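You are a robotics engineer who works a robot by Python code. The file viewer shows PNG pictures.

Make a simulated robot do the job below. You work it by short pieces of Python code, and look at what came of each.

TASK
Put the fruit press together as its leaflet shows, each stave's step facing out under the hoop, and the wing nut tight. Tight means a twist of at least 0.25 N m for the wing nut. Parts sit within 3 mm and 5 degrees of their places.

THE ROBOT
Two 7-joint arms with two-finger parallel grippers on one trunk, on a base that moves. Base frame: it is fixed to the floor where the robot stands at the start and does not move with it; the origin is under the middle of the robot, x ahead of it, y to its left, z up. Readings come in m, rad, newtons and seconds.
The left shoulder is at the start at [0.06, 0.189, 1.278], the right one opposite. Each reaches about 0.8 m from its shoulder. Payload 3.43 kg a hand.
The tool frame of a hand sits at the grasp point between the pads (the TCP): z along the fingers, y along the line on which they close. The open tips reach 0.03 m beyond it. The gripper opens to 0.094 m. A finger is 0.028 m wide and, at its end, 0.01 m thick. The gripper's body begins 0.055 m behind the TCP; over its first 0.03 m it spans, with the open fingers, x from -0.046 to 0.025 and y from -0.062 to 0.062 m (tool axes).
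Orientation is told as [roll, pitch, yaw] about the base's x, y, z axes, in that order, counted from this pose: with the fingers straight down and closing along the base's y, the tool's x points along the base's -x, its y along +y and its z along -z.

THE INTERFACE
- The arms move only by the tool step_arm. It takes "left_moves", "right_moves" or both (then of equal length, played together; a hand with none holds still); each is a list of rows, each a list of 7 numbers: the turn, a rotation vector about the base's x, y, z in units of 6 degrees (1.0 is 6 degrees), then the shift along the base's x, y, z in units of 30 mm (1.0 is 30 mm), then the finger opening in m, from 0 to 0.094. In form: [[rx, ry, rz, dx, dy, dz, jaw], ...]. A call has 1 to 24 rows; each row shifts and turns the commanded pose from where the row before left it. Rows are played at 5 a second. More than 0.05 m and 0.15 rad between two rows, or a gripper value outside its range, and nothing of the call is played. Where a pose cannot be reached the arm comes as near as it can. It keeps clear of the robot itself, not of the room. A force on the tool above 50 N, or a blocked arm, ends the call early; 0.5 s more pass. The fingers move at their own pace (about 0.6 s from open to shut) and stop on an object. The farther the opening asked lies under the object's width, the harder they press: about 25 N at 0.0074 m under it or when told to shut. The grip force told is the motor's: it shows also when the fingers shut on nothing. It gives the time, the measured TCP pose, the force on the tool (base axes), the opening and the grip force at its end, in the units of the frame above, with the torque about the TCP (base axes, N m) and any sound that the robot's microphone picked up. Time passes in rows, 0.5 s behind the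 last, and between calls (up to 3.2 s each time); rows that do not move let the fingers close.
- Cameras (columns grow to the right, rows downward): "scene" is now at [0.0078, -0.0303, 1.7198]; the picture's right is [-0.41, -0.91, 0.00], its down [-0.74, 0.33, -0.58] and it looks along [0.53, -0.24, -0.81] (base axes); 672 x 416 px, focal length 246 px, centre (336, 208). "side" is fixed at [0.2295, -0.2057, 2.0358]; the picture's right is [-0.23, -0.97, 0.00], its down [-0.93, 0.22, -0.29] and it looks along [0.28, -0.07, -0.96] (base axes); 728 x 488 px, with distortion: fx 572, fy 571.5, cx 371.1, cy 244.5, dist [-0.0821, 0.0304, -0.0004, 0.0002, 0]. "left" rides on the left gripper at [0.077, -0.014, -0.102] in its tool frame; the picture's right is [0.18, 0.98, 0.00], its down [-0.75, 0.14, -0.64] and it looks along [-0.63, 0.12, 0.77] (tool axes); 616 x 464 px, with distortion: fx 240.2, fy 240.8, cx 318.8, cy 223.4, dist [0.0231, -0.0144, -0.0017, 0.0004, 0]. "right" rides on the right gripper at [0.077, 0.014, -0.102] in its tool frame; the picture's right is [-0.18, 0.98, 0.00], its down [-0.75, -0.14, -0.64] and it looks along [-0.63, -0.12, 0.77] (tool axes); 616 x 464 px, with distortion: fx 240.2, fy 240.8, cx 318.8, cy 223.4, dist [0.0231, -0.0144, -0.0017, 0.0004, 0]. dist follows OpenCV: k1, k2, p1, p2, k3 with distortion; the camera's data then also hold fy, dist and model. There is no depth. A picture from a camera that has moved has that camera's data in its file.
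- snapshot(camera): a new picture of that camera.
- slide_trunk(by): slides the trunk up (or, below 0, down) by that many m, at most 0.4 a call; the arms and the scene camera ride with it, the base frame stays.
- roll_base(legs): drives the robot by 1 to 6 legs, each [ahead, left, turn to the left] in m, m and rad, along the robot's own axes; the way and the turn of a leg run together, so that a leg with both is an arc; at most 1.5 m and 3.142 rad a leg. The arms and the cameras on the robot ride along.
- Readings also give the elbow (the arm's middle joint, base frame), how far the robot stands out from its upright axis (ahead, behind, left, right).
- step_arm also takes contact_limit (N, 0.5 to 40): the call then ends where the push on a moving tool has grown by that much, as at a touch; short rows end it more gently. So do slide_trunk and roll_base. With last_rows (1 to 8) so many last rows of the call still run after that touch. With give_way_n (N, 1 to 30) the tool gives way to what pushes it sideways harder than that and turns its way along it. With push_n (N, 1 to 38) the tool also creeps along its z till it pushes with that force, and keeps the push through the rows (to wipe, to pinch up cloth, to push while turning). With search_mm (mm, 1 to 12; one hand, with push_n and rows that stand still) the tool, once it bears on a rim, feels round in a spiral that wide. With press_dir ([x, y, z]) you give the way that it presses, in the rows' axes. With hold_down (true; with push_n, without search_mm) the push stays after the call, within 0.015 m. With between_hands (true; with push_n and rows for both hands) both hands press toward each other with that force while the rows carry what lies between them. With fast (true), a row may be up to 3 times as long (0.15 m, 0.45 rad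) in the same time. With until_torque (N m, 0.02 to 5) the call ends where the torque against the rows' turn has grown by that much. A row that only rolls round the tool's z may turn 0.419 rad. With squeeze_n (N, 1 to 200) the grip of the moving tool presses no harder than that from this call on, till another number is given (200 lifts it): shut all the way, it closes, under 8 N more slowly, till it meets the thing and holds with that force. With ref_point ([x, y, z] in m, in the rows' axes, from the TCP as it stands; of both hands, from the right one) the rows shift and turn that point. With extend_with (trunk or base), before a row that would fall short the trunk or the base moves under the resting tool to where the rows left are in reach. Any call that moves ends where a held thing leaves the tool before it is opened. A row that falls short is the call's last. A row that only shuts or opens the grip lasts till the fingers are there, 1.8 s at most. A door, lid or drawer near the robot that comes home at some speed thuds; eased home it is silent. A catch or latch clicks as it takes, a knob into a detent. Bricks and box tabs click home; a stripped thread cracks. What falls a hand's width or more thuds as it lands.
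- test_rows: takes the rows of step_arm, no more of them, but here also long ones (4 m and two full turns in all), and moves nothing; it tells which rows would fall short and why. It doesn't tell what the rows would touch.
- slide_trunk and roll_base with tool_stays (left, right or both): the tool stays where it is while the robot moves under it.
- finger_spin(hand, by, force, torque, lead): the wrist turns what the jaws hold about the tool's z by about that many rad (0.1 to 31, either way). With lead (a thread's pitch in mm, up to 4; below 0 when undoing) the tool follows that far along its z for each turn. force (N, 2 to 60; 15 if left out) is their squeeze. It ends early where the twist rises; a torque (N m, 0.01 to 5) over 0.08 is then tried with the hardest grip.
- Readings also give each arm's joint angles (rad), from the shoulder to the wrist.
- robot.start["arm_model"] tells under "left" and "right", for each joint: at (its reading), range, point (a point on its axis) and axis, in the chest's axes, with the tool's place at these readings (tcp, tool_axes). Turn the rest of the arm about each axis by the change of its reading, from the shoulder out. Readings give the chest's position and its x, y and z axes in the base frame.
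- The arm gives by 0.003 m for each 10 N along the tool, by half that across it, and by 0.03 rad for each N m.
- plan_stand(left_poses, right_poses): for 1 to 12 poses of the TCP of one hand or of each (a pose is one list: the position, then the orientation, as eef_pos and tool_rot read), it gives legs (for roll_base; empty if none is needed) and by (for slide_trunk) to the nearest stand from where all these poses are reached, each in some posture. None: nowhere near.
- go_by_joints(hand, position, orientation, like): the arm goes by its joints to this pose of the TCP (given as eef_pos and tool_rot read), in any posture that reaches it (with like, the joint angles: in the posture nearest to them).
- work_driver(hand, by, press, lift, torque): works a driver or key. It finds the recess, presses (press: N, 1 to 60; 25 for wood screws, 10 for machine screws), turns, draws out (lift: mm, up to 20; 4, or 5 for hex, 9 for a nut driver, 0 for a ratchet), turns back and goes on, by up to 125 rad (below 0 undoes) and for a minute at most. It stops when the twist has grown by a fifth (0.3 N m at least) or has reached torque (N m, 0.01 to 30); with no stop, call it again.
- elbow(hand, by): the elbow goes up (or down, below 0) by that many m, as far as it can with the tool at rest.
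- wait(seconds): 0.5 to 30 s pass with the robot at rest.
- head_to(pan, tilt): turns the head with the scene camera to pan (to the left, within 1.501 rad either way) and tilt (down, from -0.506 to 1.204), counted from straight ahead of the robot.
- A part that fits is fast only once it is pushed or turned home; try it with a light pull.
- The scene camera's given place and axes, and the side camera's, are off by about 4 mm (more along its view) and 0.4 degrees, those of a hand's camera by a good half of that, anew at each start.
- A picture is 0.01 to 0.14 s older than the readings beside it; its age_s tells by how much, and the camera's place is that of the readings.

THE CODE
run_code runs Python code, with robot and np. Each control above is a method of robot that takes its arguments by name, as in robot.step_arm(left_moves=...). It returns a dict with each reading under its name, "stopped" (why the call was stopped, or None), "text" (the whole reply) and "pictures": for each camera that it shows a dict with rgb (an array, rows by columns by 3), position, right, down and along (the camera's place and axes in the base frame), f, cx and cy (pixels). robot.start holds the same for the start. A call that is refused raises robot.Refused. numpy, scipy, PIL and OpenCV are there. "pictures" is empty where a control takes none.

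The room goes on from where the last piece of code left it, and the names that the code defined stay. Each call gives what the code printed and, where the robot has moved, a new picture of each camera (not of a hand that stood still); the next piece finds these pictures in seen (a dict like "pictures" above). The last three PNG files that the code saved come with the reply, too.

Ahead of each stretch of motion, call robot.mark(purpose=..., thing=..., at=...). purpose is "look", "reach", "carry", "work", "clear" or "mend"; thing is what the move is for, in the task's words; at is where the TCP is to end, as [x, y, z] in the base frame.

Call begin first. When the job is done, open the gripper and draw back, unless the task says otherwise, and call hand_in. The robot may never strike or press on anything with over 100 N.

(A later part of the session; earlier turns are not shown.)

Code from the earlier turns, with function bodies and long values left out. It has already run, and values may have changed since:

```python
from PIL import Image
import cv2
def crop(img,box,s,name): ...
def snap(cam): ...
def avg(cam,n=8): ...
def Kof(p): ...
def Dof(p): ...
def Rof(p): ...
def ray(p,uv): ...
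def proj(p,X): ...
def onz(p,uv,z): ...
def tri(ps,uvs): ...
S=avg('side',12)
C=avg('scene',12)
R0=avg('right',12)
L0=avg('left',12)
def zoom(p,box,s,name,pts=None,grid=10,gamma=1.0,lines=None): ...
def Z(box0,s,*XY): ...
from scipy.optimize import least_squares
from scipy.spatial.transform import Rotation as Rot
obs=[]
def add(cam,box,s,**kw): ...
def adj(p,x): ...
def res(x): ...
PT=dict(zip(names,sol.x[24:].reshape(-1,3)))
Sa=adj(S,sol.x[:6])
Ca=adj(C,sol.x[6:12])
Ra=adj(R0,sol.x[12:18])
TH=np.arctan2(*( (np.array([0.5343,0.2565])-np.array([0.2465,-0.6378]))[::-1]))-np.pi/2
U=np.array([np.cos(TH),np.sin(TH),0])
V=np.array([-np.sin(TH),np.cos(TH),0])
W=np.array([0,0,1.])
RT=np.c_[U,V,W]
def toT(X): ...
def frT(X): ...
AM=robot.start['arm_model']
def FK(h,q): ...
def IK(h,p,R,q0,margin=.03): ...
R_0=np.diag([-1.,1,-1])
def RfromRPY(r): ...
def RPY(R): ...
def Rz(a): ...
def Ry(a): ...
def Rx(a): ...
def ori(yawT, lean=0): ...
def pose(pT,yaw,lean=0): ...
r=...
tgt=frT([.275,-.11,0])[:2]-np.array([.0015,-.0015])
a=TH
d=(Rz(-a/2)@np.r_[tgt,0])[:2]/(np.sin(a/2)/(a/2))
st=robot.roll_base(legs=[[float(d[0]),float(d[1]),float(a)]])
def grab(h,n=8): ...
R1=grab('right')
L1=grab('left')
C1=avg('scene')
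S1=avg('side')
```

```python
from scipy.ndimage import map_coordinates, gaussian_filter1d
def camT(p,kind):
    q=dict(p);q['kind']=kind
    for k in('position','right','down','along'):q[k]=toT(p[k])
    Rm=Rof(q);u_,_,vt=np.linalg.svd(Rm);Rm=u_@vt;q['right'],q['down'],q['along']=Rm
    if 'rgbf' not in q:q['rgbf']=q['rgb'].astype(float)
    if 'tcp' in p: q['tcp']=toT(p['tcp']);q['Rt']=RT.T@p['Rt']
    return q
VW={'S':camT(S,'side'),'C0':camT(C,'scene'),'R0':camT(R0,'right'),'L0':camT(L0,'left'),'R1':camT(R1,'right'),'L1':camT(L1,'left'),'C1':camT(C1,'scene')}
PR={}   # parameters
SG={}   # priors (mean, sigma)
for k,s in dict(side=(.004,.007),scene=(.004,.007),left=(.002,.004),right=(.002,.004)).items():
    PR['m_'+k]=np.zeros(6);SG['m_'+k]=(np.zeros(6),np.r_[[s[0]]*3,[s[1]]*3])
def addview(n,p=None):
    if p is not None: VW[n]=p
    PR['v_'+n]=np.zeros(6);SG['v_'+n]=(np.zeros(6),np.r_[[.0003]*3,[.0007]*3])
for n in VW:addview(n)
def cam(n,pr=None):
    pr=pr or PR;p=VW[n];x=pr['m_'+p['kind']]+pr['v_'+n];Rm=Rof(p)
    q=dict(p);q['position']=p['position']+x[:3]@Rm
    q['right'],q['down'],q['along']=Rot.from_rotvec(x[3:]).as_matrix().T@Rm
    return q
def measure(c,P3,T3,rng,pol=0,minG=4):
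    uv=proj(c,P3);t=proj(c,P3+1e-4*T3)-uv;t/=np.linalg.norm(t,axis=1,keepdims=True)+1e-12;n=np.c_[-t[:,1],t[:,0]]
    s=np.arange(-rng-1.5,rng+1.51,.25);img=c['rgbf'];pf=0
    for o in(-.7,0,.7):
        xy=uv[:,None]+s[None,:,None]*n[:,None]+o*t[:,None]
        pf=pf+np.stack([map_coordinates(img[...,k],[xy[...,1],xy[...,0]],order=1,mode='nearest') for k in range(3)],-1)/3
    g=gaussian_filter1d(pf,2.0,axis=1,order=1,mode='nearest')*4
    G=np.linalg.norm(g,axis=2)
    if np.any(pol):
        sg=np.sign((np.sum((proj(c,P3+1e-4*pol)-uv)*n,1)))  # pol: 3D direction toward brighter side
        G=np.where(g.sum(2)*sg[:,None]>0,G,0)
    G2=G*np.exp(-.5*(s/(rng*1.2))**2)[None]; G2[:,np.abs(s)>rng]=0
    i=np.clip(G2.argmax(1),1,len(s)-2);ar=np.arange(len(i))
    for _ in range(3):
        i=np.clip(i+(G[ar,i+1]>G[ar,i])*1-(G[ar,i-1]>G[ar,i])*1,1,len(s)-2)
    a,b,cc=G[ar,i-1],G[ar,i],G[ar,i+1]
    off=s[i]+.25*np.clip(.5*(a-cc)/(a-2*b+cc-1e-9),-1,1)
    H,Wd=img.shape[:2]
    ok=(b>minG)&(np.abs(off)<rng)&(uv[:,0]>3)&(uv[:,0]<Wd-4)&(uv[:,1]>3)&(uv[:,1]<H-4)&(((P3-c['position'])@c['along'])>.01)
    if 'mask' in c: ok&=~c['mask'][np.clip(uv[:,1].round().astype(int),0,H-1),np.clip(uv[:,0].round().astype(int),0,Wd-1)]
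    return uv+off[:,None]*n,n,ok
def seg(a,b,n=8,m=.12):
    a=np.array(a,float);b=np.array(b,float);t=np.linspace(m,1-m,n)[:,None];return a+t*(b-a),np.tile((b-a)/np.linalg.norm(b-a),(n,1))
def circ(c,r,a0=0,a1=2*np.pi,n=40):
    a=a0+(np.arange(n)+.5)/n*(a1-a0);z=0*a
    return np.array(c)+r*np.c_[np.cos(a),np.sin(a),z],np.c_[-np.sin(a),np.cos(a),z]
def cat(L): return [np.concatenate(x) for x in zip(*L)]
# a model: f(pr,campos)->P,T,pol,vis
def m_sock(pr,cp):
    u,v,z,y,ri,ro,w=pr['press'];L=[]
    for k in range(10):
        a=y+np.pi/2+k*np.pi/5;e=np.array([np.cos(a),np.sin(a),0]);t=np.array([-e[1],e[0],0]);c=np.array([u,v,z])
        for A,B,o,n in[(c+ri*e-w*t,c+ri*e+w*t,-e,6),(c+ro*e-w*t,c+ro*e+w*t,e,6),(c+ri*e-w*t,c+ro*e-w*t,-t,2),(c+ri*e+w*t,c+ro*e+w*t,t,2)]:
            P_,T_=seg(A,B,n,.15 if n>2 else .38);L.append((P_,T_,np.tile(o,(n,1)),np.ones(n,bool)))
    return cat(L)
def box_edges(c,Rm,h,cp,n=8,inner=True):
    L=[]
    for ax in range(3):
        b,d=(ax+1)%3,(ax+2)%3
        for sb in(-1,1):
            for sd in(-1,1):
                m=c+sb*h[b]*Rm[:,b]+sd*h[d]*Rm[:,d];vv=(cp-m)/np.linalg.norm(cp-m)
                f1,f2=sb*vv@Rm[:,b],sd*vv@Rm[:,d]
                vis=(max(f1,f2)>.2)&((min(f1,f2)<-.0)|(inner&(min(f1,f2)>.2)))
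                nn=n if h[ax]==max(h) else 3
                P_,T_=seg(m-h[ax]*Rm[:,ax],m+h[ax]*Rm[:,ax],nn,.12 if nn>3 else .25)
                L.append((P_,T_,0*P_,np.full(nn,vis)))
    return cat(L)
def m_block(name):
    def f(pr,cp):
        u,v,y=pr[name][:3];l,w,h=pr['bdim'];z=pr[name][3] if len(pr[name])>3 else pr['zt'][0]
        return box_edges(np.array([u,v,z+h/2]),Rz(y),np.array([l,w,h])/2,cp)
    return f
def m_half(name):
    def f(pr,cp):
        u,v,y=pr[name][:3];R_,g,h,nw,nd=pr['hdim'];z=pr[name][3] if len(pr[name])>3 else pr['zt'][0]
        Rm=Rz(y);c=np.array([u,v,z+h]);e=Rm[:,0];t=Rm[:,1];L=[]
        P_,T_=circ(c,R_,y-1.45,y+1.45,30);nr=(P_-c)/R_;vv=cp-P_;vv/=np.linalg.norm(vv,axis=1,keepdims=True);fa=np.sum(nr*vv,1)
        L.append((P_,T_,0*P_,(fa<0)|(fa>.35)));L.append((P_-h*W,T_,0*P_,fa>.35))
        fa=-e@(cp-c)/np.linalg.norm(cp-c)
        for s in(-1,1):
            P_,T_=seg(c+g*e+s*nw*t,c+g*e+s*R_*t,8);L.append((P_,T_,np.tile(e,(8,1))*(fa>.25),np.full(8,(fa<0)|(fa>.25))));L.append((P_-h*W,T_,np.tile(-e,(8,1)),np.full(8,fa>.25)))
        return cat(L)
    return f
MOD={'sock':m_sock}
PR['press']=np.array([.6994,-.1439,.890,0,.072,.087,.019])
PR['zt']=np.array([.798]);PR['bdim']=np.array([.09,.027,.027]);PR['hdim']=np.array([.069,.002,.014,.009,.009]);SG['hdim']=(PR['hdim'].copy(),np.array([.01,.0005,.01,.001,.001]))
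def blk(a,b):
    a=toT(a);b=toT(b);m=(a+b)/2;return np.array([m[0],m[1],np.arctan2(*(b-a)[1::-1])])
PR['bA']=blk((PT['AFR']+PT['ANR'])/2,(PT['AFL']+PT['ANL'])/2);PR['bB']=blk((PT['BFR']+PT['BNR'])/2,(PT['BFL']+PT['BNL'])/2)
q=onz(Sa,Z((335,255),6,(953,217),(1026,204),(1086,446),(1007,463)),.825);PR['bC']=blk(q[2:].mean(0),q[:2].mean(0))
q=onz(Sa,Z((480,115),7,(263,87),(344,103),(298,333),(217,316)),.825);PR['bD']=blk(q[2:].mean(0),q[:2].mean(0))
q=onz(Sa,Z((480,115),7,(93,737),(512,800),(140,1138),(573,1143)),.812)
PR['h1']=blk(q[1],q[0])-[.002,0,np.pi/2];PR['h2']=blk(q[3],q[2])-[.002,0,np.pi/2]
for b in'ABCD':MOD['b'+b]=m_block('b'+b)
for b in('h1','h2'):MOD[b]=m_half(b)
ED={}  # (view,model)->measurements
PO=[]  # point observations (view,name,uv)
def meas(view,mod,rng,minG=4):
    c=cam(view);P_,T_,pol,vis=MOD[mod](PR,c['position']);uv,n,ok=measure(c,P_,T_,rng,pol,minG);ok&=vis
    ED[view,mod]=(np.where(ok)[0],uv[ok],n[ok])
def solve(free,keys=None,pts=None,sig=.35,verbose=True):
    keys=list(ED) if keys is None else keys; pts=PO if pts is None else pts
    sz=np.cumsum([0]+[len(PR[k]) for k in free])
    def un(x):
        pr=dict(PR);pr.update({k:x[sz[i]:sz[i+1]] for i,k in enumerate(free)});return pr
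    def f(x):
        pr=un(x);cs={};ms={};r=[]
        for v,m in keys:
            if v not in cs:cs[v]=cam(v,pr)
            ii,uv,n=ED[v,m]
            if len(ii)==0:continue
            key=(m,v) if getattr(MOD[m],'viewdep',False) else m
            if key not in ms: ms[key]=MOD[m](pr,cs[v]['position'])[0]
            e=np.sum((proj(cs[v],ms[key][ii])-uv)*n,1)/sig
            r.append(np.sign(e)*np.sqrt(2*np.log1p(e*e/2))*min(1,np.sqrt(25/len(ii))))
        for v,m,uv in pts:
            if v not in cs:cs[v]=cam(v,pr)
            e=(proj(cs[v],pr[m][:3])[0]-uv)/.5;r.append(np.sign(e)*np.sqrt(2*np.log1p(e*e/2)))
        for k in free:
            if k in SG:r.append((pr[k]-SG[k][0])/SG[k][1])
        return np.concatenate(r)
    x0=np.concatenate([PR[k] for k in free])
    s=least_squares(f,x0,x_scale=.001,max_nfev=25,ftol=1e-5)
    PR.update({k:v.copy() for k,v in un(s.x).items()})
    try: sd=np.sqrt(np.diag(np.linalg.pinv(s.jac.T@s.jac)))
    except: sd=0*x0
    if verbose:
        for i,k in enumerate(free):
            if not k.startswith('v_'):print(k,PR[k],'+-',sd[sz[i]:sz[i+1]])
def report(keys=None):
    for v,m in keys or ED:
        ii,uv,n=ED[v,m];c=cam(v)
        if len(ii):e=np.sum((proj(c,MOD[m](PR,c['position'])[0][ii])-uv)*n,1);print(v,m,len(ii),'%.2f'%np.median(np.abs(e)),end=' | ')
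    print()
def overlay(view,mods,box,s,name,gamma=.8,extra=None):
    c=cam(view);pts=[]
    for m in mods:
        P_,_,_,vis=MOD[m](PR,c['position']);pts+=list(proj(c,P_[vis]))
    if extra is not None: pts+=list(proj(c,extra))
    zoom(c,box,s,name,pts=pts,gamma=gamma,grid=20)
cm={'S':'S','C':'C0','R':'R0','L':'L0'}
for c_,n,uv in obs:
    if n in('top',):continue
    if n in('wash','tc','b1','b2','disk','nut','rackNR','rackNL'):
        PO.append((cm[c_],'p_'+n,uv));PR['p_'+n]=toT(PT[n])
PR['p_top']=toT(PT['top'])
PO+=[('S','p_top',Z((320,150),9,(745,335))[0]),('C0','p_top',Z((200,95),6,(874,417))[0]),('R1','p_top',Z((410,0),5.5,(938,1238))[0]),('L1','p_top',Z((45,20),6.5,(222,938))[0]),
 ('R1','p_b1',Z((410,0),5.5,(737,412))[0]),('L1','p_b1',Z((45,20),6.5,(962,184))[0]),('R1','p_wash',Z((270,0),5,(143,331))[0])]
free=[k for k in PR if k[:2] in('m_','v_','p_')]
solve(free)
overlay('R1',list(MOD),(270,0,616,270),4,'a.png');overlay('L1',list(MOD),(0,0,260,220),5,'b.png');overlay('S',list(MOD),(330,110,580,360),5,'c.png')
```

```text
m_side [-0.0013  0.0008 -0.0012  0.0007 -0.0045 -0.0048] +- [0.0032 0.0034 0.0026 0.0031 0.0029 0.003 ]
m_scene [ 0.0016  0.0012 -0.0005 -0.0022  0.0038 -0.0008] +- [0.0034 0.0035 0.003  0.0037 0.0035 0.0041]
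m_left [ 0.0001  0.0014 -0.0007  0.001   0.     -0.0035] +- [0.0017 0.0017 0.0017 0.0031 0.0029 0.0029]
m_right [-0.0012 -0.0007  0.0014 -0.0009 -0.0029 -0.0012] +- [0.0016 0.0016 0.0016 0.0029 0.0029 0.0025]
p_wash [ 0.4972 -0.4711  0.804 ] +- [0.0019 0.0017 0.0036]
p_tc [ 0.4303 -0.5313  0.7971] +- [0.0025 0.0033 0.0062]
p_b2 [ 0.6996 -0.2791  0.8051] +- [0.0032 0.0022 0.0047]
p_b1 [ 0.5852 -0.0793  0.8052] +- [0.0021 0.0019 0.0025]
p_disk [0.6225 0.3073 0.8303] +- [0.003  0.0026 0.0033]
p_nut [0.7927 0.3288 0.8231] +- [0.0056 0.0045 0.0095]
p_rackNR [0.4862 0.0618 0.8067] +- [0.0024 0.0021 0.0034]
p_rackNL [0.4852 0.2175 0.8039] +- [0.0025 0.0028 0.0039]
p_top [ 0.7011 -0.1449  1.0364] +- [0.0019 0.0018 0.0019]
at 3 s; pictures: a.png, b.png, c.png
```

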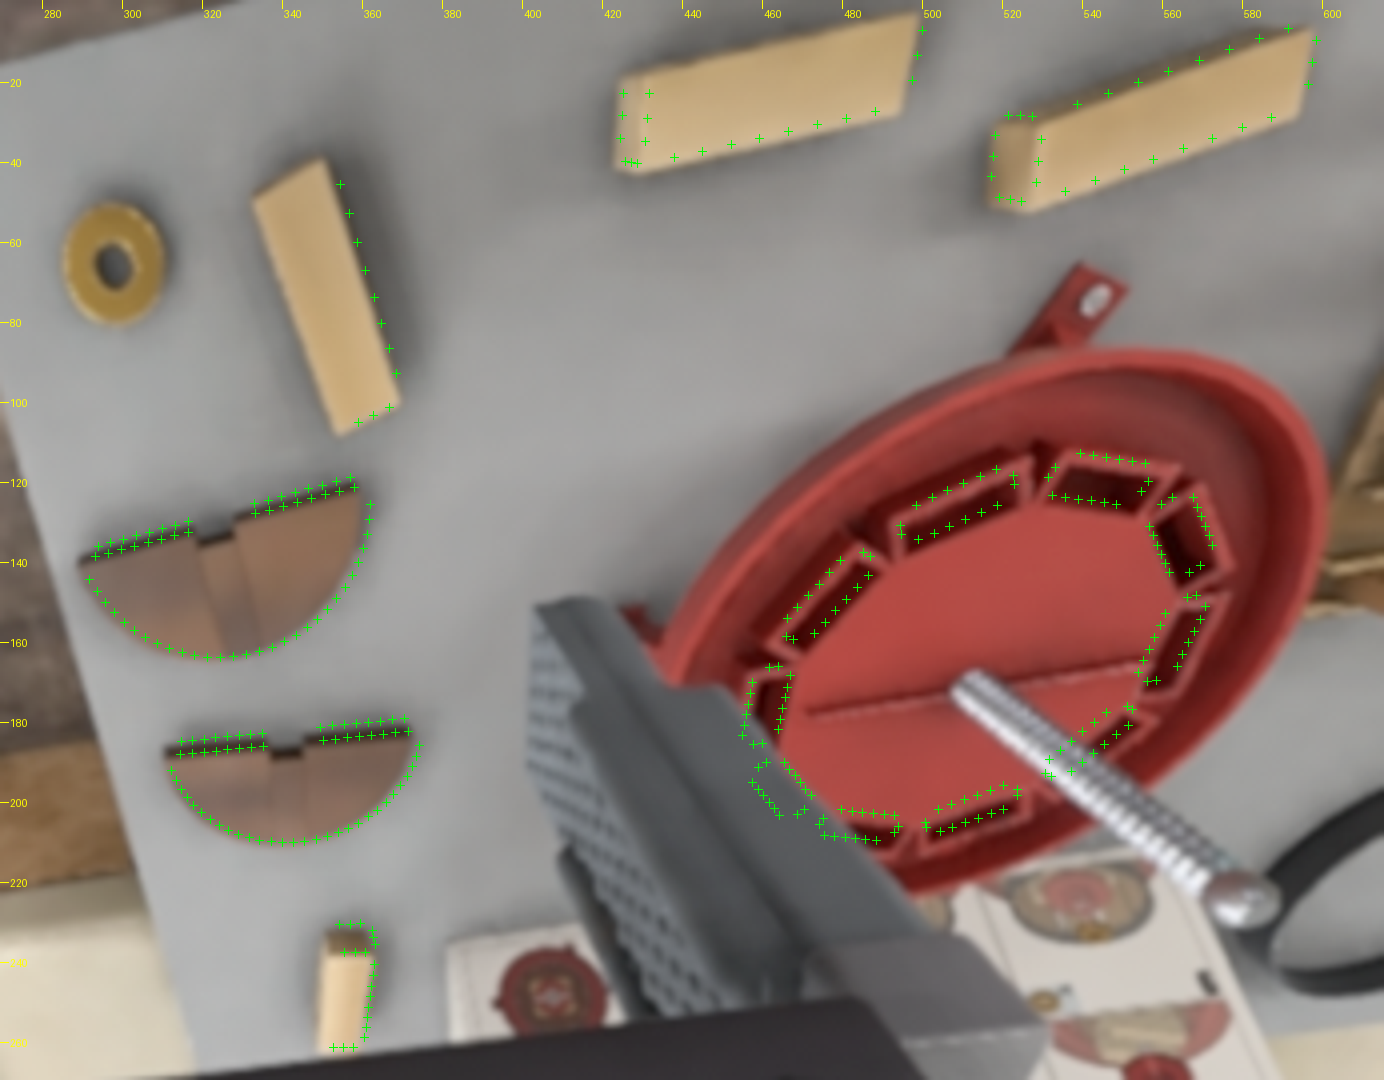

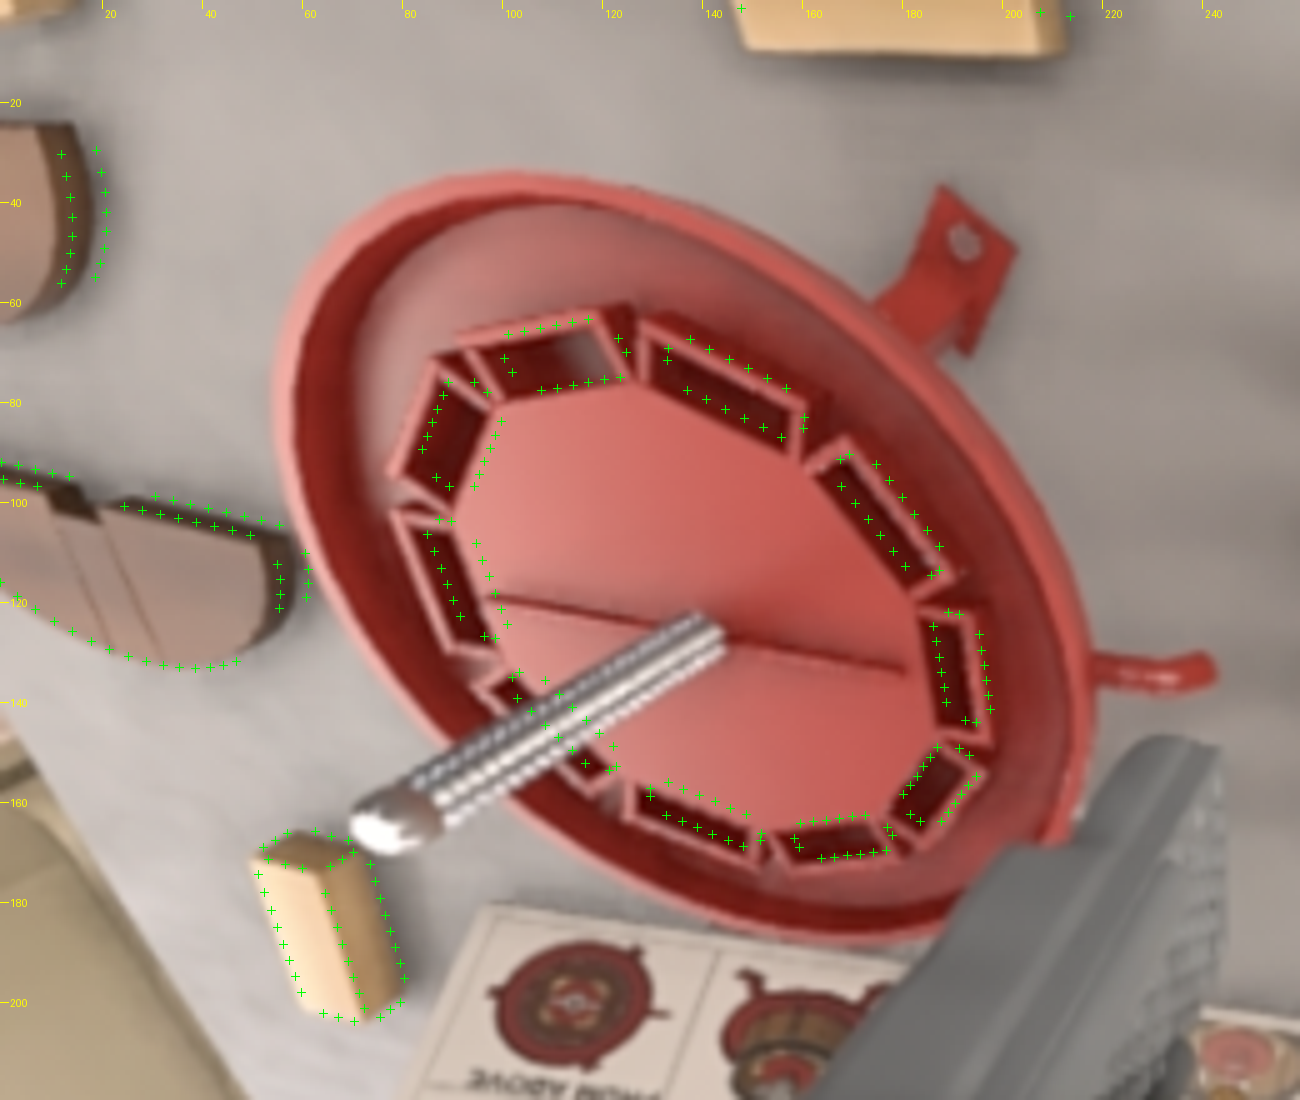

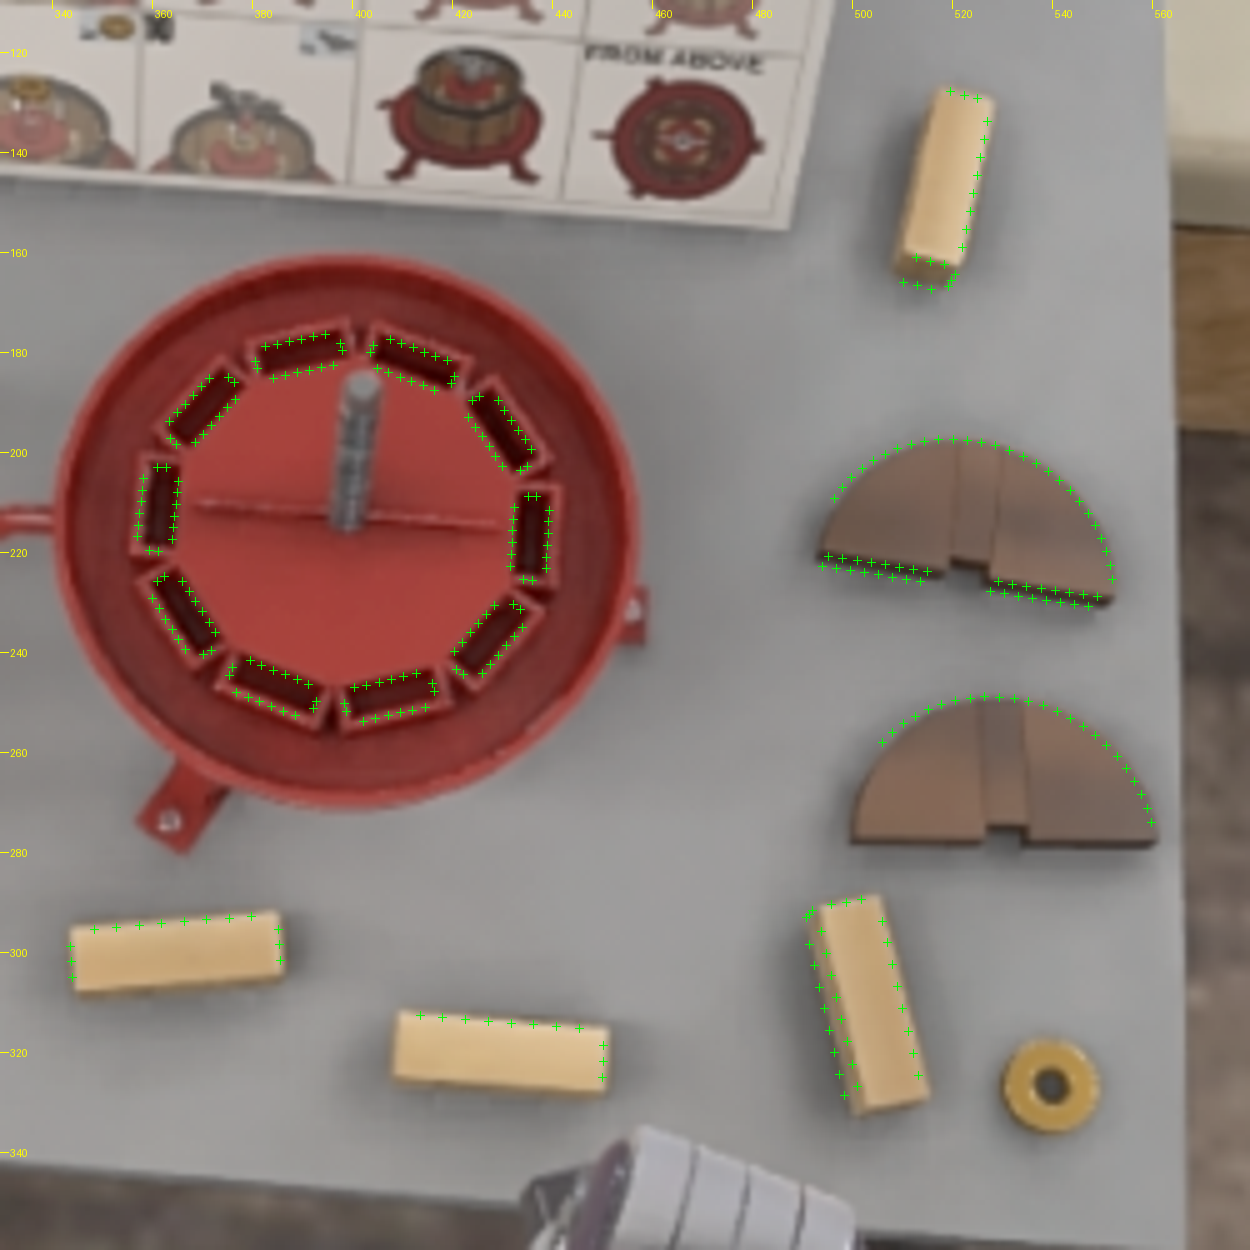

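```python
import itertools
def toolpose(c):
    # tool pose from the camera's given pose (nominal mount)
    h=c['kind'];s=1 if h=='right' else -1
    Rc=np.array([[-.1835*s,.983,0],[-.7535,-.1406*s,-.6423],[-.6314,-.1179*s,.7664]])
    u_,_,vt=np.linalg.svd(Rc);Rc=u_@vt
    Rt=Rof(c).T@Rc
    return c['position']-Rt@np.array([.077,.014*s,-.102]),Rt
def mkmask(c,w,extra=()):
    t,Rt=toolpose(c);m=np.zeros(c['rgb'].shape[:2],np.uint8)
    B=[((-.046,.025),(-.066,.066),(-.085,-.054))]
    for s in(-1,1):
        B+=[((-.015,.015),(s*(w/2-.001),s*(w/2+.013)),(-.055,.028)),((-.015,.016),(s*(w/2-.001),s*(w/2+.022)),(-.06,0.0))]
    for b in list(B)+list(extra):
        X=np.array(list(itertools.product(*b)))@Rt.T+t
        cv2.fillConvexPoly(m,cv2.convexHull(np.clip(proj(c,X),-2000,2000).astype(np.int32)),1)
    m[330:]=1
    c['mask']=cv2.dilate(m,np.ones((5,5)))>0
for n in('R0','L0','R1','L1'):mkmask(VW[n],.094)
im=VW['R1']['rgb'].copy();im[VW['R1']['mask'],1]=160;Image.fromarray(im).save('c.png')
use={'S':['sock','bA','bB','bC','bD','h1','h2'],'C0':['sock','bA'],'R0':['sock','bA','bB','bC'],'L0':['sock','bA'],'R1':['sock','bA','bB','bC','bD','h1','h2'],'L1':['sock','bA','bD','h1'],'C1':['sock','bD','h1']}
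for rng in(3,2,1.5):
    for v,ms in use.items():
        for m in ms:meas(v,m,rng)
    solve(list(PR),verbose=rng==1.5)
report()
overlay('R1',list(MOD),(270,0,616,270),4,'a.png');overlay('L1',list(MOD),(0,0,260,220),5,'b.png')
```

```text
code10:129: RuntimeWarning: invalid value encountered in sqrt
  try: sd=np.sqrt(np.diag(np.linalg.pinv(s.jac.T@s.jac)))
m_side [-0.0029 -0.     -0.0008  0.0017 -0.0022 -0.0025] +- [0.0026 0.0026 0.002  0.0023 0.0022 0.0018]
m_scene [ 0.0012  0.0006 -0.0023  0.      0.0052  0.0016] +- [0.0027 0.0028 0.0019 0.0028 0.0028 0.0024]
m_left [ 0.0002  0.0006 -0.0019 -0.0028  0.0016 -0.0025] +- [0.0015 0.0015 0.0015 0.002  0.0017 0.0017]
m_right [-0.0018 -0.0002  0.003  -0.0006 -0.0026 -0.0012] +- [0.0012 0.0013 0.0014 0.0017 0.0015 0.0015]
press [ 0.7016 -0.146   0.8951 -0.0016  0.0723  0.0856  0.0186] +- [0.0017 0.0015 0.0017 0.0024 0.0002 0.0002 0.0001]
zt [0.7973] +- [0.0019]
bdim [0.09   0.0279 0.0266] +- [0.0002 0.0001 0.0003]
hdim [0.069  0.002  0.0152 0.009  0.009 ] +- [0.01   0.0005 0.0004 0.001  0.001 ]
bA [ 0.5243 -0.0879  1.7351] +- [0.0016 0.0015 0.0035]
bB [ 0.4916 -0.2299  1.5692] +- [0.0015 0.0013 0.0044]
bC [ 0.5262 -0.3889  0.2622] +- [0.0014 0.0012 0.0048]
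bD [ 0.9235 -0.42   -0.1914] +- [0.0022 0.0017 0.0061]
h1 [ 0.729  -0.4055 -0.0891] +- [0.0593 0.6577 0.0036]
h2 [ 0.7894 -0.128   0.0885] +- [ 1.2466 13.2494  0.0089]
p_wash [ 0.4982 -0.4716  0.8036] +- [0.0016 0.0015 0.0032]
p_tc [ 0.4321 -0.5326  0.7947] +- [0.0019 0.0027 0.005 ]
p_b2 [ 0.7019 -0.2803  0.8038] +- [0.0028 0.0017 0.004 ]
p_b1 [ 0.5865 -0.0793  0.8038] +- [0.0017 0.0016 0.002 ]
p_disk [0.6261 0.3082 0.8286] +- [0.0024 0.0023 0.0026]
p_nut [0.7944 0.3259 0.8271] +- [0.0047 0.0039 0.0083]
p_rackNR [0.4891 0.0613 0.8036] +- [0.002  0.0018 0.0027]
p_rackNL [0.4877 0.217  0.8039] +- [0.0021 0.0024 0.0033]
p_top [ 0.7019 -0.1457  1.0357] +- [0.0017 0.0015 0.0016]
S sock 160 0.14 | S bA 14 0.06 | S bB 11 0.09 | S bC 28 0.08 | S bD 20 0.12 | S h1 22 0.08 | S h2 9 0.43 | C0 sock 155 0.20 | C0 bA 30 0.11 | R0 sock 42 0.19 | R0 bA 23 0.14 | R0 bB 36 0.15 | R0 bC 28 0.09 | L0 sock 80 0.13 | L0 bA 42 0.19 | R1 sock 106 0.19 | R1 bA 31 0.10 | R1 bB 20 0.11 | R1 bC 11 0.06 | R1 bD 12 0.12 | R1 h1 20 0.18 | R1 h2 3 0.13 | L1 sock 145 0.19 | L1 bA 3 0.10 | L1 bD 41 0.15 | L1 h1 20 0.11 | C1 sock 160 0.15 | C1 bD 20 0.08 | C1 h1 24 0.19 |
at 3 s; pictures: c.png, a.png, b.png
```

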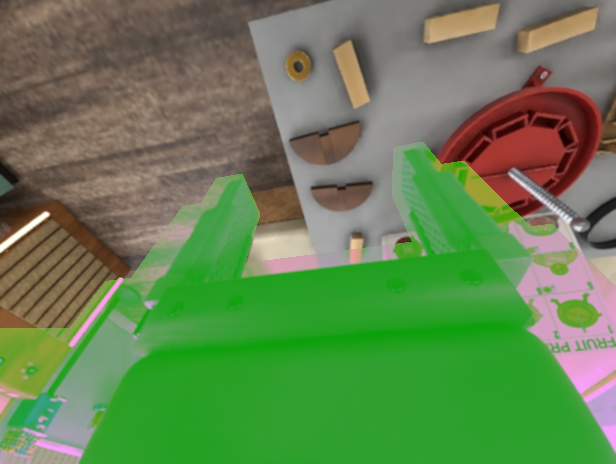

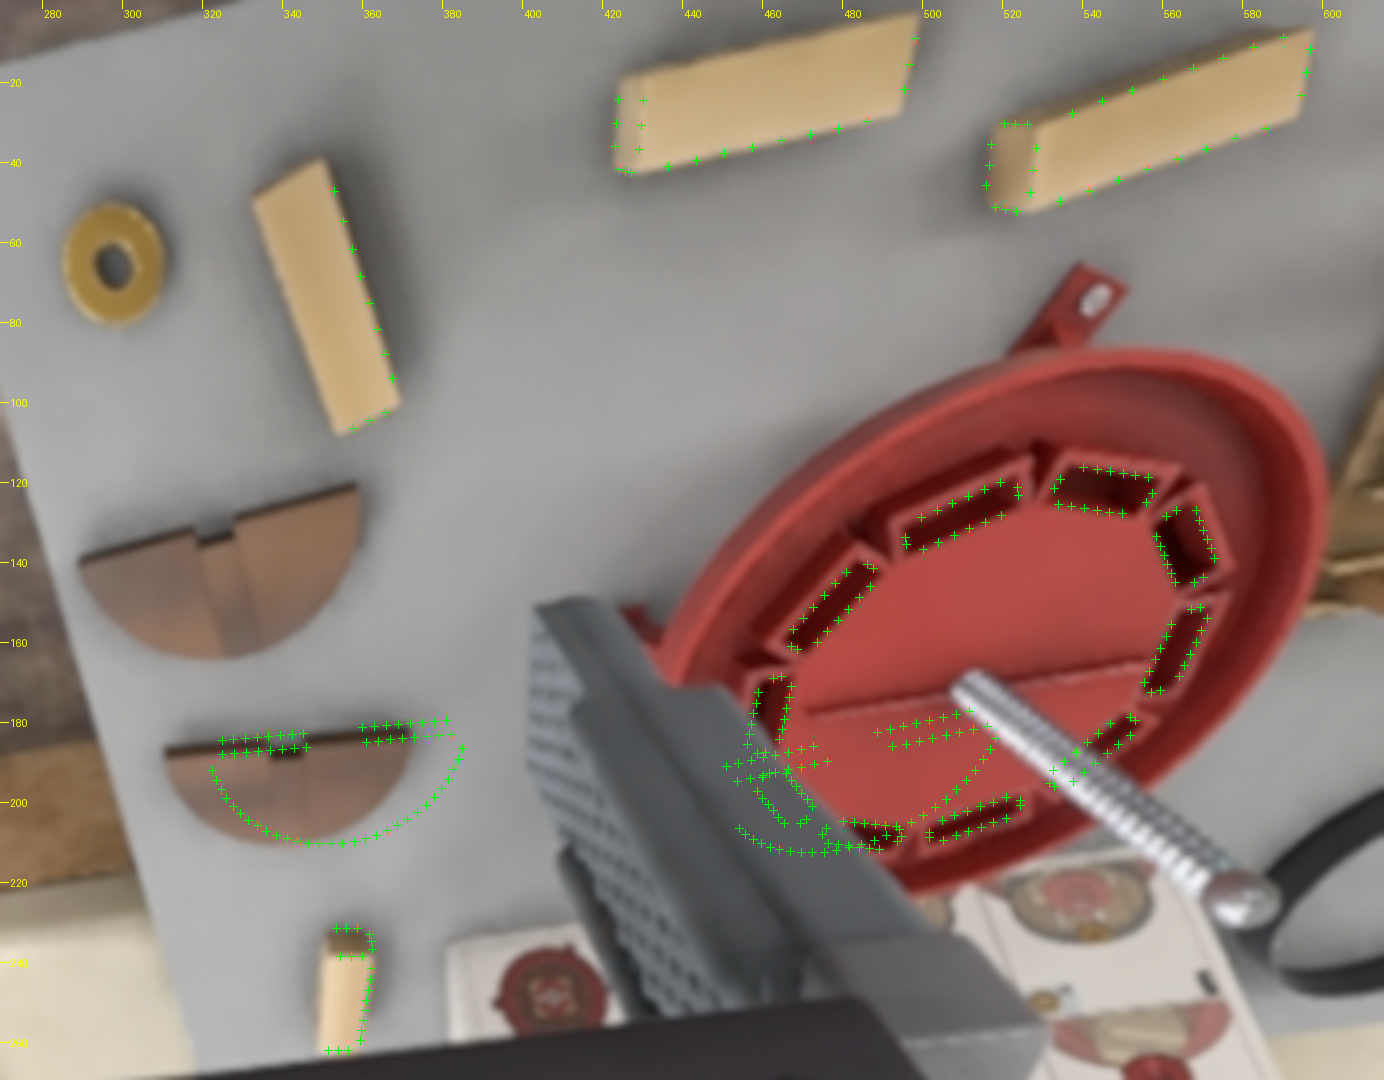

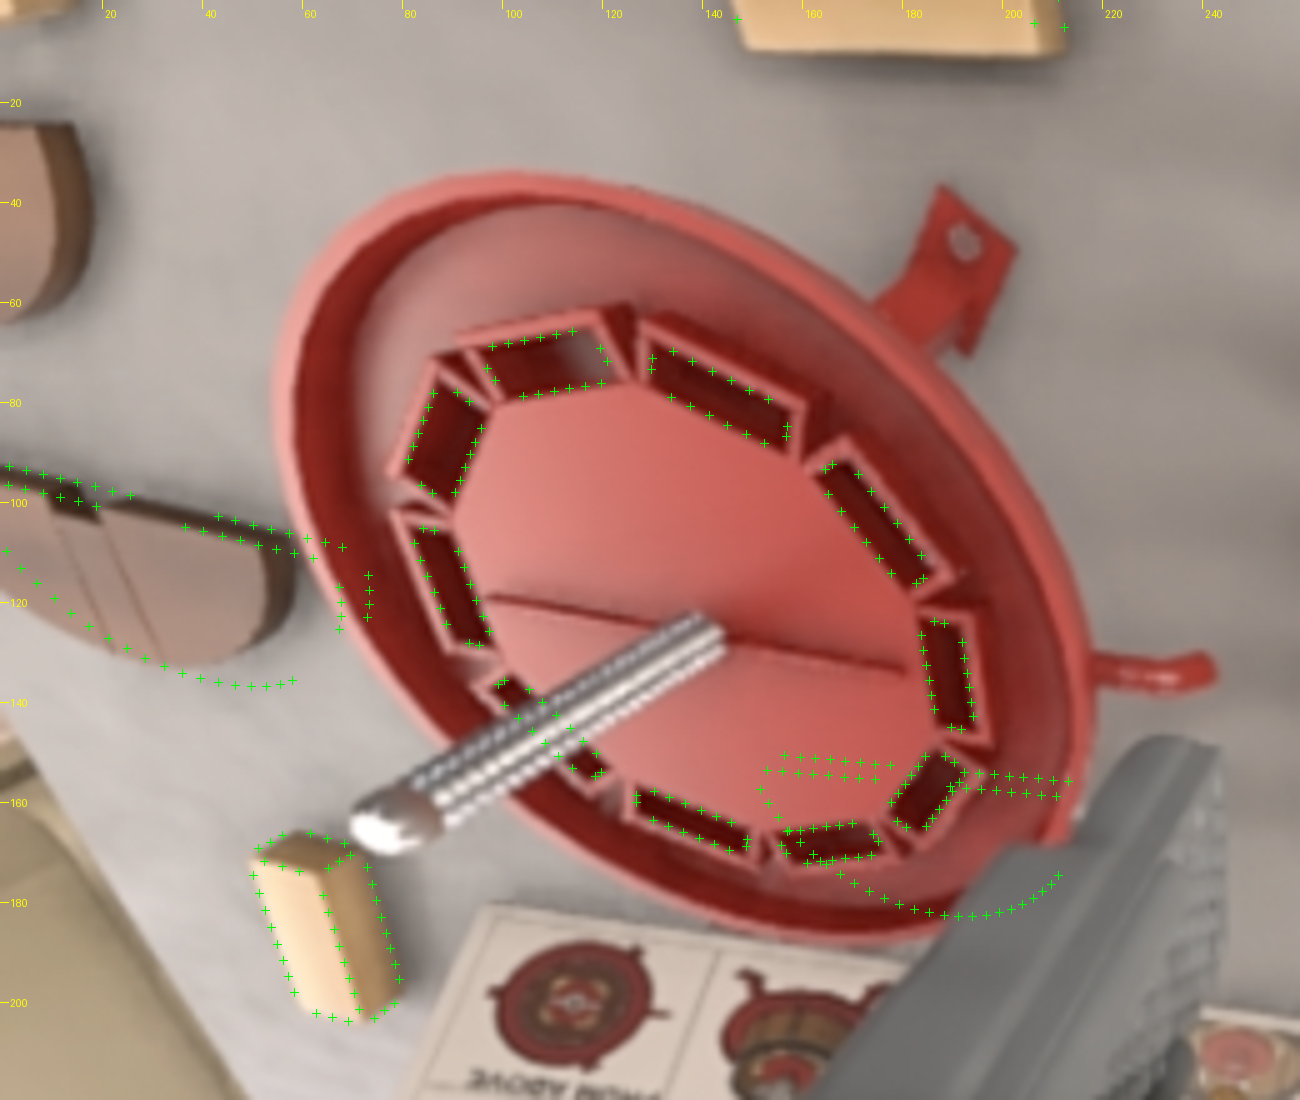

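```python
def measure(c,P3,T3,rng,pol=0,minG=4):
    uv=proj(c,P3);t=proj(c,P3+1e-4*T3)-uv;t/=np.linalg.norm(t,axis=1,keepdims=True)+1e-12;n=np.c_[-t[:,1],t[:,0]]
    s=np.arange(-rng-1.5,rng+1.51,.25);img=c['rgbf'];pf=0
    for o in(-.7,0,.7):
        xy=uv[:,None]+s[None,:,None]*n[:,None]+o*t[:,None]
        pf=pf+np.stack([map_coordinates(img[...,k],[xy[...,1],xy[...,0]],order=1,mode='nearest') for k in range(3)],-1)/3
    g=gaussian_filter1d(pf,2.0,axis=1,order=1,mode='nearest')*4
    G=np.linalg.norm(g,axis=2)
    if np.any(pol):
        sg=np.sign((np.sum((proj(c,P3+1e-4*pol)-uv)*n,1)))*(np.linalg.norm(pol,axis=1)>0)
        G=np.where(g.sum(2)*sg[:,None]>=0,G,0)
    G2=G*np.exp(-.5*(s/(rng*1.2))**2)[None]; G2[:,np.abs(s)>rng]=0
    i=np.clip(G2.argmax(1),1,len(s)-2);ar=np.arange(len(i))
    for _ in range(3):
        i=np.clip(i+(G[ar,i+1]>G[ar,i])*1-(G[ar,i-1]>G[ar,i])*1,1,len(s)-2)
    a,b,cc=G[ar,i-1],G[ar,i],G[ar,i+1]
    off=s[i]+.25*np.clip(.5*(a-cc)/(a-2*b+cc-1e-9),-1,1)
    H,Wd=img.shape[:2]
    ok=(b>minG)&(np.abs(off)<rng)&(uv[:,0]>3)&(uv[:,0]<Wd-4)&(uv[:,1]>3)&(uv[:,1]<H-4)&(((P3-c['position'])@c['along'])>.01)
    if 'mask' in c: ok&=~c['mask'][np.clip(uv[:,1].round().astype(int),0,H-1),np.clip(uv[:,0].round().astype(int),0,Wd-1)]
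    return uv+off[:,None]*n,n,ok
def blkT(a,b):
    m=(a+b)/2;return np.array([m[0],m[1],np.arctan2(*(b-a)[1::-1])])
q=onz(cam('S'),Z((480,115),7,(93,737),(512,800),(140,1138),(573,1143)),.812)
PR['h1']=blkT(q[1],q[0])-[.002,0,np.pi/2];PR['h2']=blkT(q[3],q[2])-[.002,0,np.pi/2]
for rng in(2.5,1.5,1.5):
    for v,ms in use.items():
        for m in ms:meas(v,m,rng)
    solve(list(PR),verbose=False)
solve(list(PR));report()
overlay('R1',list(MOD),(270,0,616,270),4,'a.png')
zoom(L1,(260,0,430,270),5,'b.png',gamma=.8)
```

```text
m_side [-0.0031 -0.0001 -0.0007  0.0015 -0.0018 -0.0023] +- [0.0025 0.0025 0.0019 0.0023 0.0022 0.0017]
m_scene [ 0.0008  0.0004 -0.0025 -0.0001  0.0058  0.0009] +- [0.0027 0.0028 0.0018 0.0027 0.0027 0.0023]
m_left [ 0.0001  0.0006 -0.0019 -0.0023  0.0011 -0.0027] +- [0.0015 0.0015 0.0015 0.0019 0.0016 0.0016]
m_right [-0.0019 -0.0004  0.0029 -0.0008 -0.0026 -0.0012] +- [0.0012 0.0013 0.0014 0.0017 0.0015 0.0015]
press [ 0.7013 -0.1462  0.8953 -0.0016  0.0723  0.0856  0.0186] +- [0.0017 0.0015 0.0017 0.0024 0.0002 0.0002 0.0001]
zt [0.7974] +- [0.0019]
bdim [0.09   0.0279 0.0266] +- [0.0002 0.0001 0.0003]
hdim [0.068  0.0022 0.015  0.009  0.009 ] +- [0.0003 0.0003 0.0004 0.001  0.001 ]
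bA [ 0.5242 -0.0882  1.7352] +- [0.0016 0.0014 0.0035]
bB [ 0.4915 -0.23    1.5694] +- [0.0014 0.0013 0.0044]
bC [ 0.526 -0.389  0.262] +- [0.0014 0.0012 0.0048]
bD [ 0.9232 -0.4203 -0.1924] +- [0.0022 0.0017 0.006 ]
h1 [ 0.7263 -0.432  -0.0895] +- [0.0018 0.0015 0.0038]
h2 [ 0.6033 -0.4506  0.0692] +- [0.0016 0.0013 0.0047]
p_wash [ 0.498  -0.4717  0.8039] +- [0.0015 0.0015 0.0032]
p_tc [ 0.4319 -0.5326  0.795 ] +- [0.0019 0.0027 0.0051]
p_b2 [ 0.7016 -0.2805  0.8042] +- [0.0028 0.0017 0.004 ]
p_b1 [ 0.5863 -0.0795  0.8041] +- [0.0017 0.0015 0.002 ]
p_disk [0.626  0.3079 0.8286] +- [0.0025 0.0023 0.0026]
p_nut [0.7947 0.3258 0.8261] +- [0.0047 0.0039 0.0082]
p_rackNR [0.489  0.061  0.8037] +- [0.002  0.0018 0.0027]
p_rackNL [0.4876 0.2167 0.804 ] +- [0.0021 0.0024 0.0033]
p_top [ 0.7017 -0.1459  1.0358] +- [0.0017 0.0015 0.0016]
S sock 160 0.14 | S bA 14 0.05 | S bB 11 0.09 | S bC 28 0.08 | S bD 20 0.11 | S h1 59 0.06 | S h2 24 0.09 | C0 sock 155 0.20 | C0 bA 30 0.11 | R0 sock 42 0.19 | R0 bA 23 0.13 | R0 bB 36 0.15 | R0 bC 28 0.09 | L0 sock 80 0.13 | L0 bA 42 0.19 | R1 sock 106 0.19 | R1 bA 31 0.09 | R1 bB 20 0.11 | R1 bC 11 0.06 | R1 bD 12 0.11 | R1 h1 62 0.11 | R1 h2 60 0.06 | L1 sock 145 0.19 | L1 bA 3 0.11 | L1 bD 41 0.14 | L1 h1 40 0.11 | C1 sock 160 0.15 | C1 bD 20 0.08 | C1 h1 60 0.11 |
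at 3 s; pictures: a.png, b.png
```

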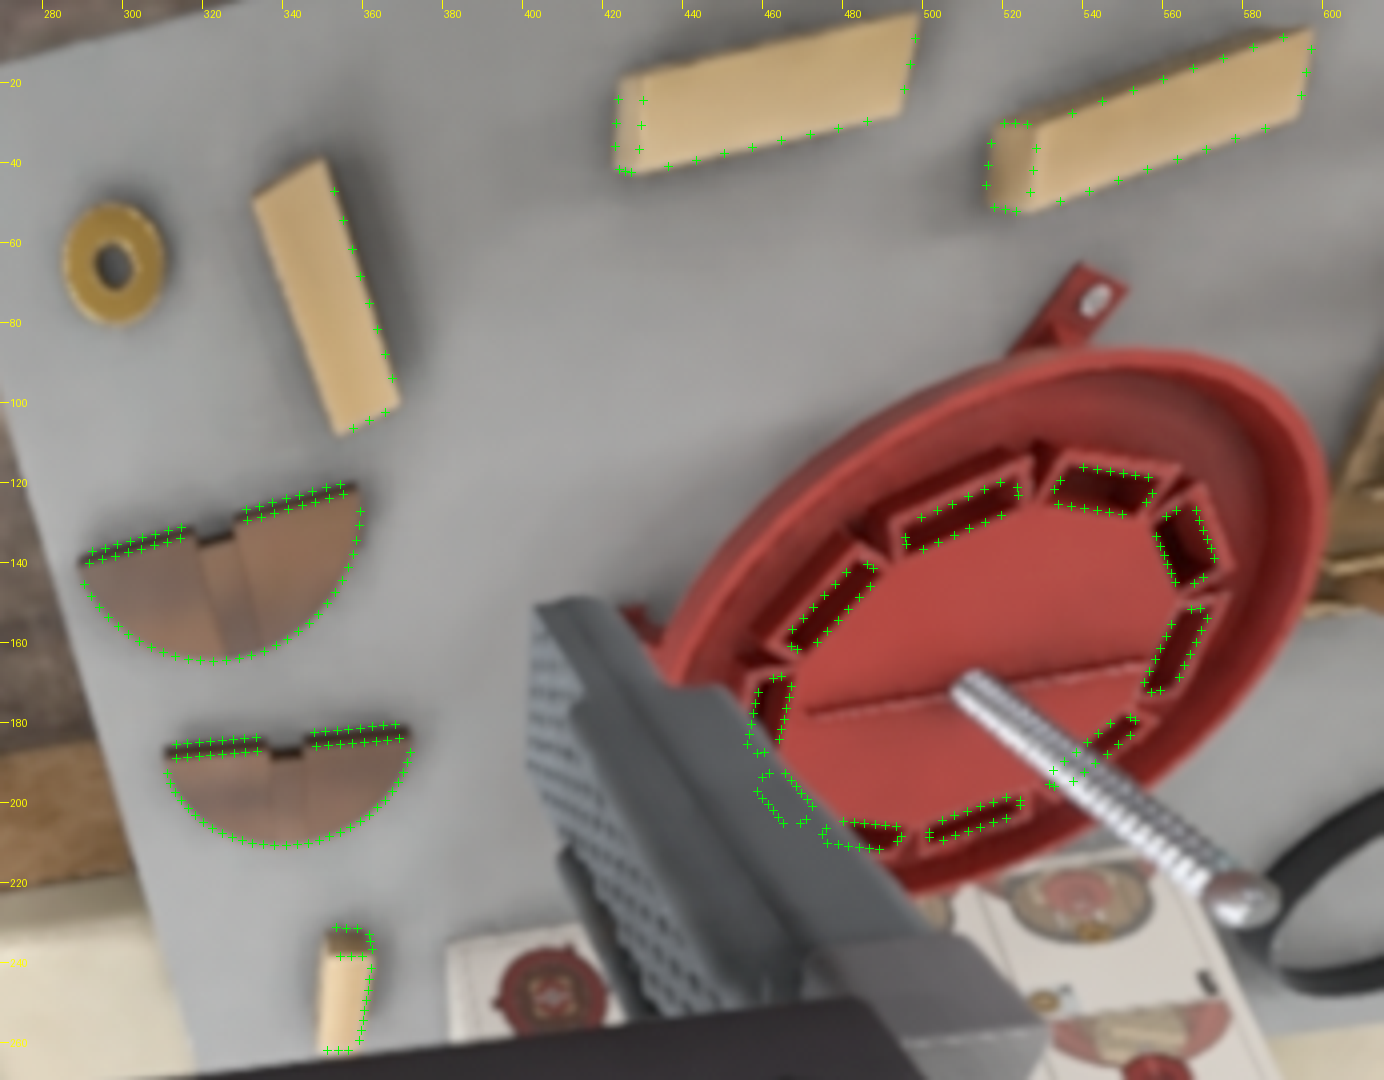

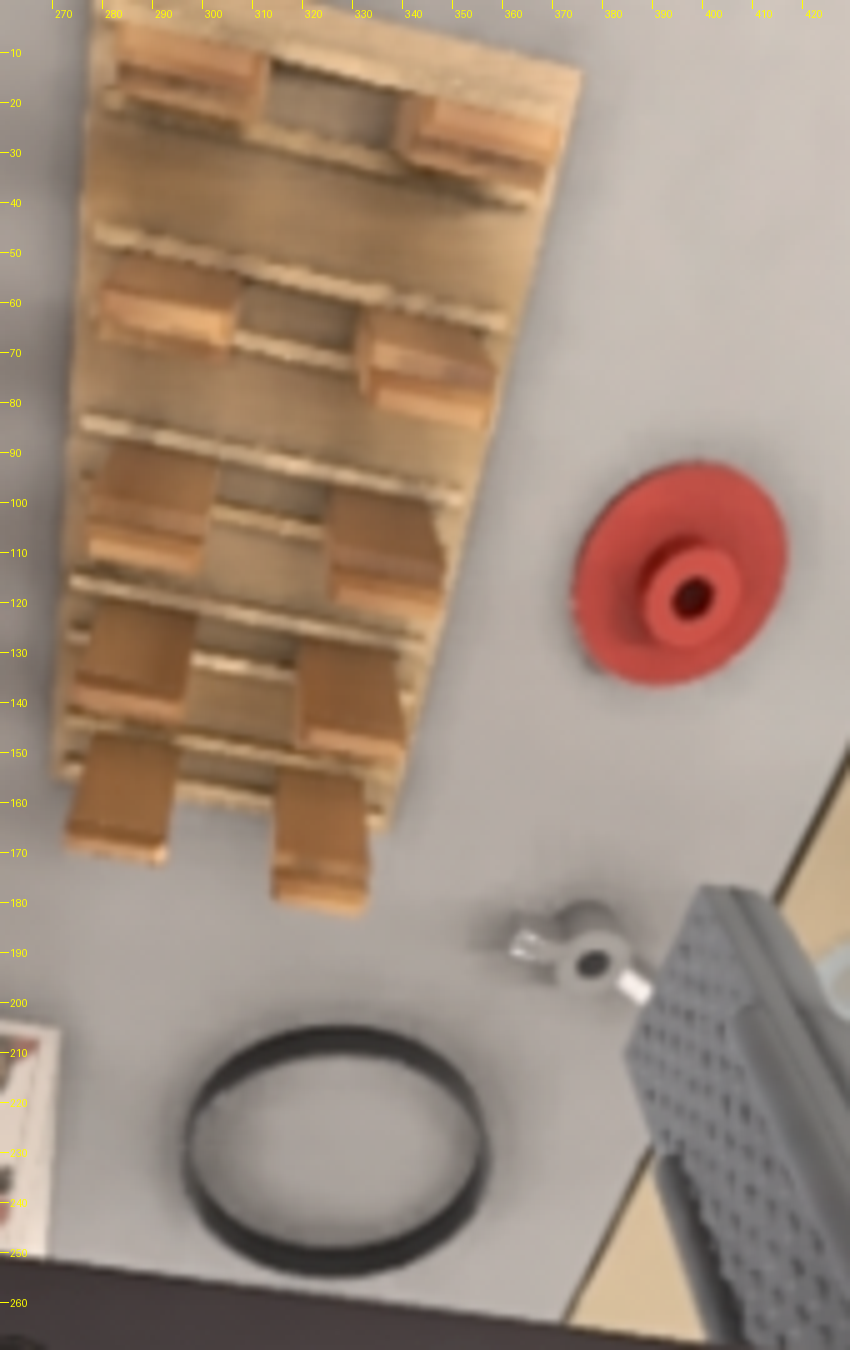

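```python
def tipmarks(n,w):
    c0=VW[n];t,Rt=toolpose(c0);c=cam(n)
    X=np.array([[x,s*(w/2+o),z] for x in(-.014,.014) for s in(-1,1) for o in(0,.01) for z in(.03,0,-.03)])
    return proj(c,X@Rt.T+t)
zoom(R1,(140,130,540,330),3.5,'a.png',pts=tipmarks('R1',.094),gamma=.6,grid=20)
zoom(L1,(110,130,510,330),3.5,'b.png',pts=tipmarks('L1',.094),gamma=.6,grid=20)
zoom(S1,(150,100,290,260),7,'c.png',gamma=.7)
for n,h in(('R1','right'),('L1','left')):
    t,Rt=toolpose(VW[n]);print(t,toT(st[h+'_eef_pos']),RPY(RT@Rt),st[h+'_tool_rot'])
    a,b,_,_=FK(h,st[h+'_joint angles']);Rc=np.array(st['chest axes']).T;print(toT(Rc@a+st['chest position']),RPY(Rc@b))
```

```text
[ 0.525  -0.4391  1.1665] [ 0.5244 -0.4389  1.1661] [ 0.0006  0.0012 -0.3174] [0.003, 0.002, -0.314]
[ 0.5239 -0.4403  1.1671] [ 0.0013  0.0019 -0.3169]
[0.5862 0.1411 1.214 ] [0.5859 0.1417 1.215 ] [ 0.0015  0.0011 -0.3168] [0.001, 0.002, -0.319]
[0.5852 0.1414 1.2157] [ 0.0011 -0.0008 -0.3169]
at 3 s; pictures: a.png, b.png, c.png
```

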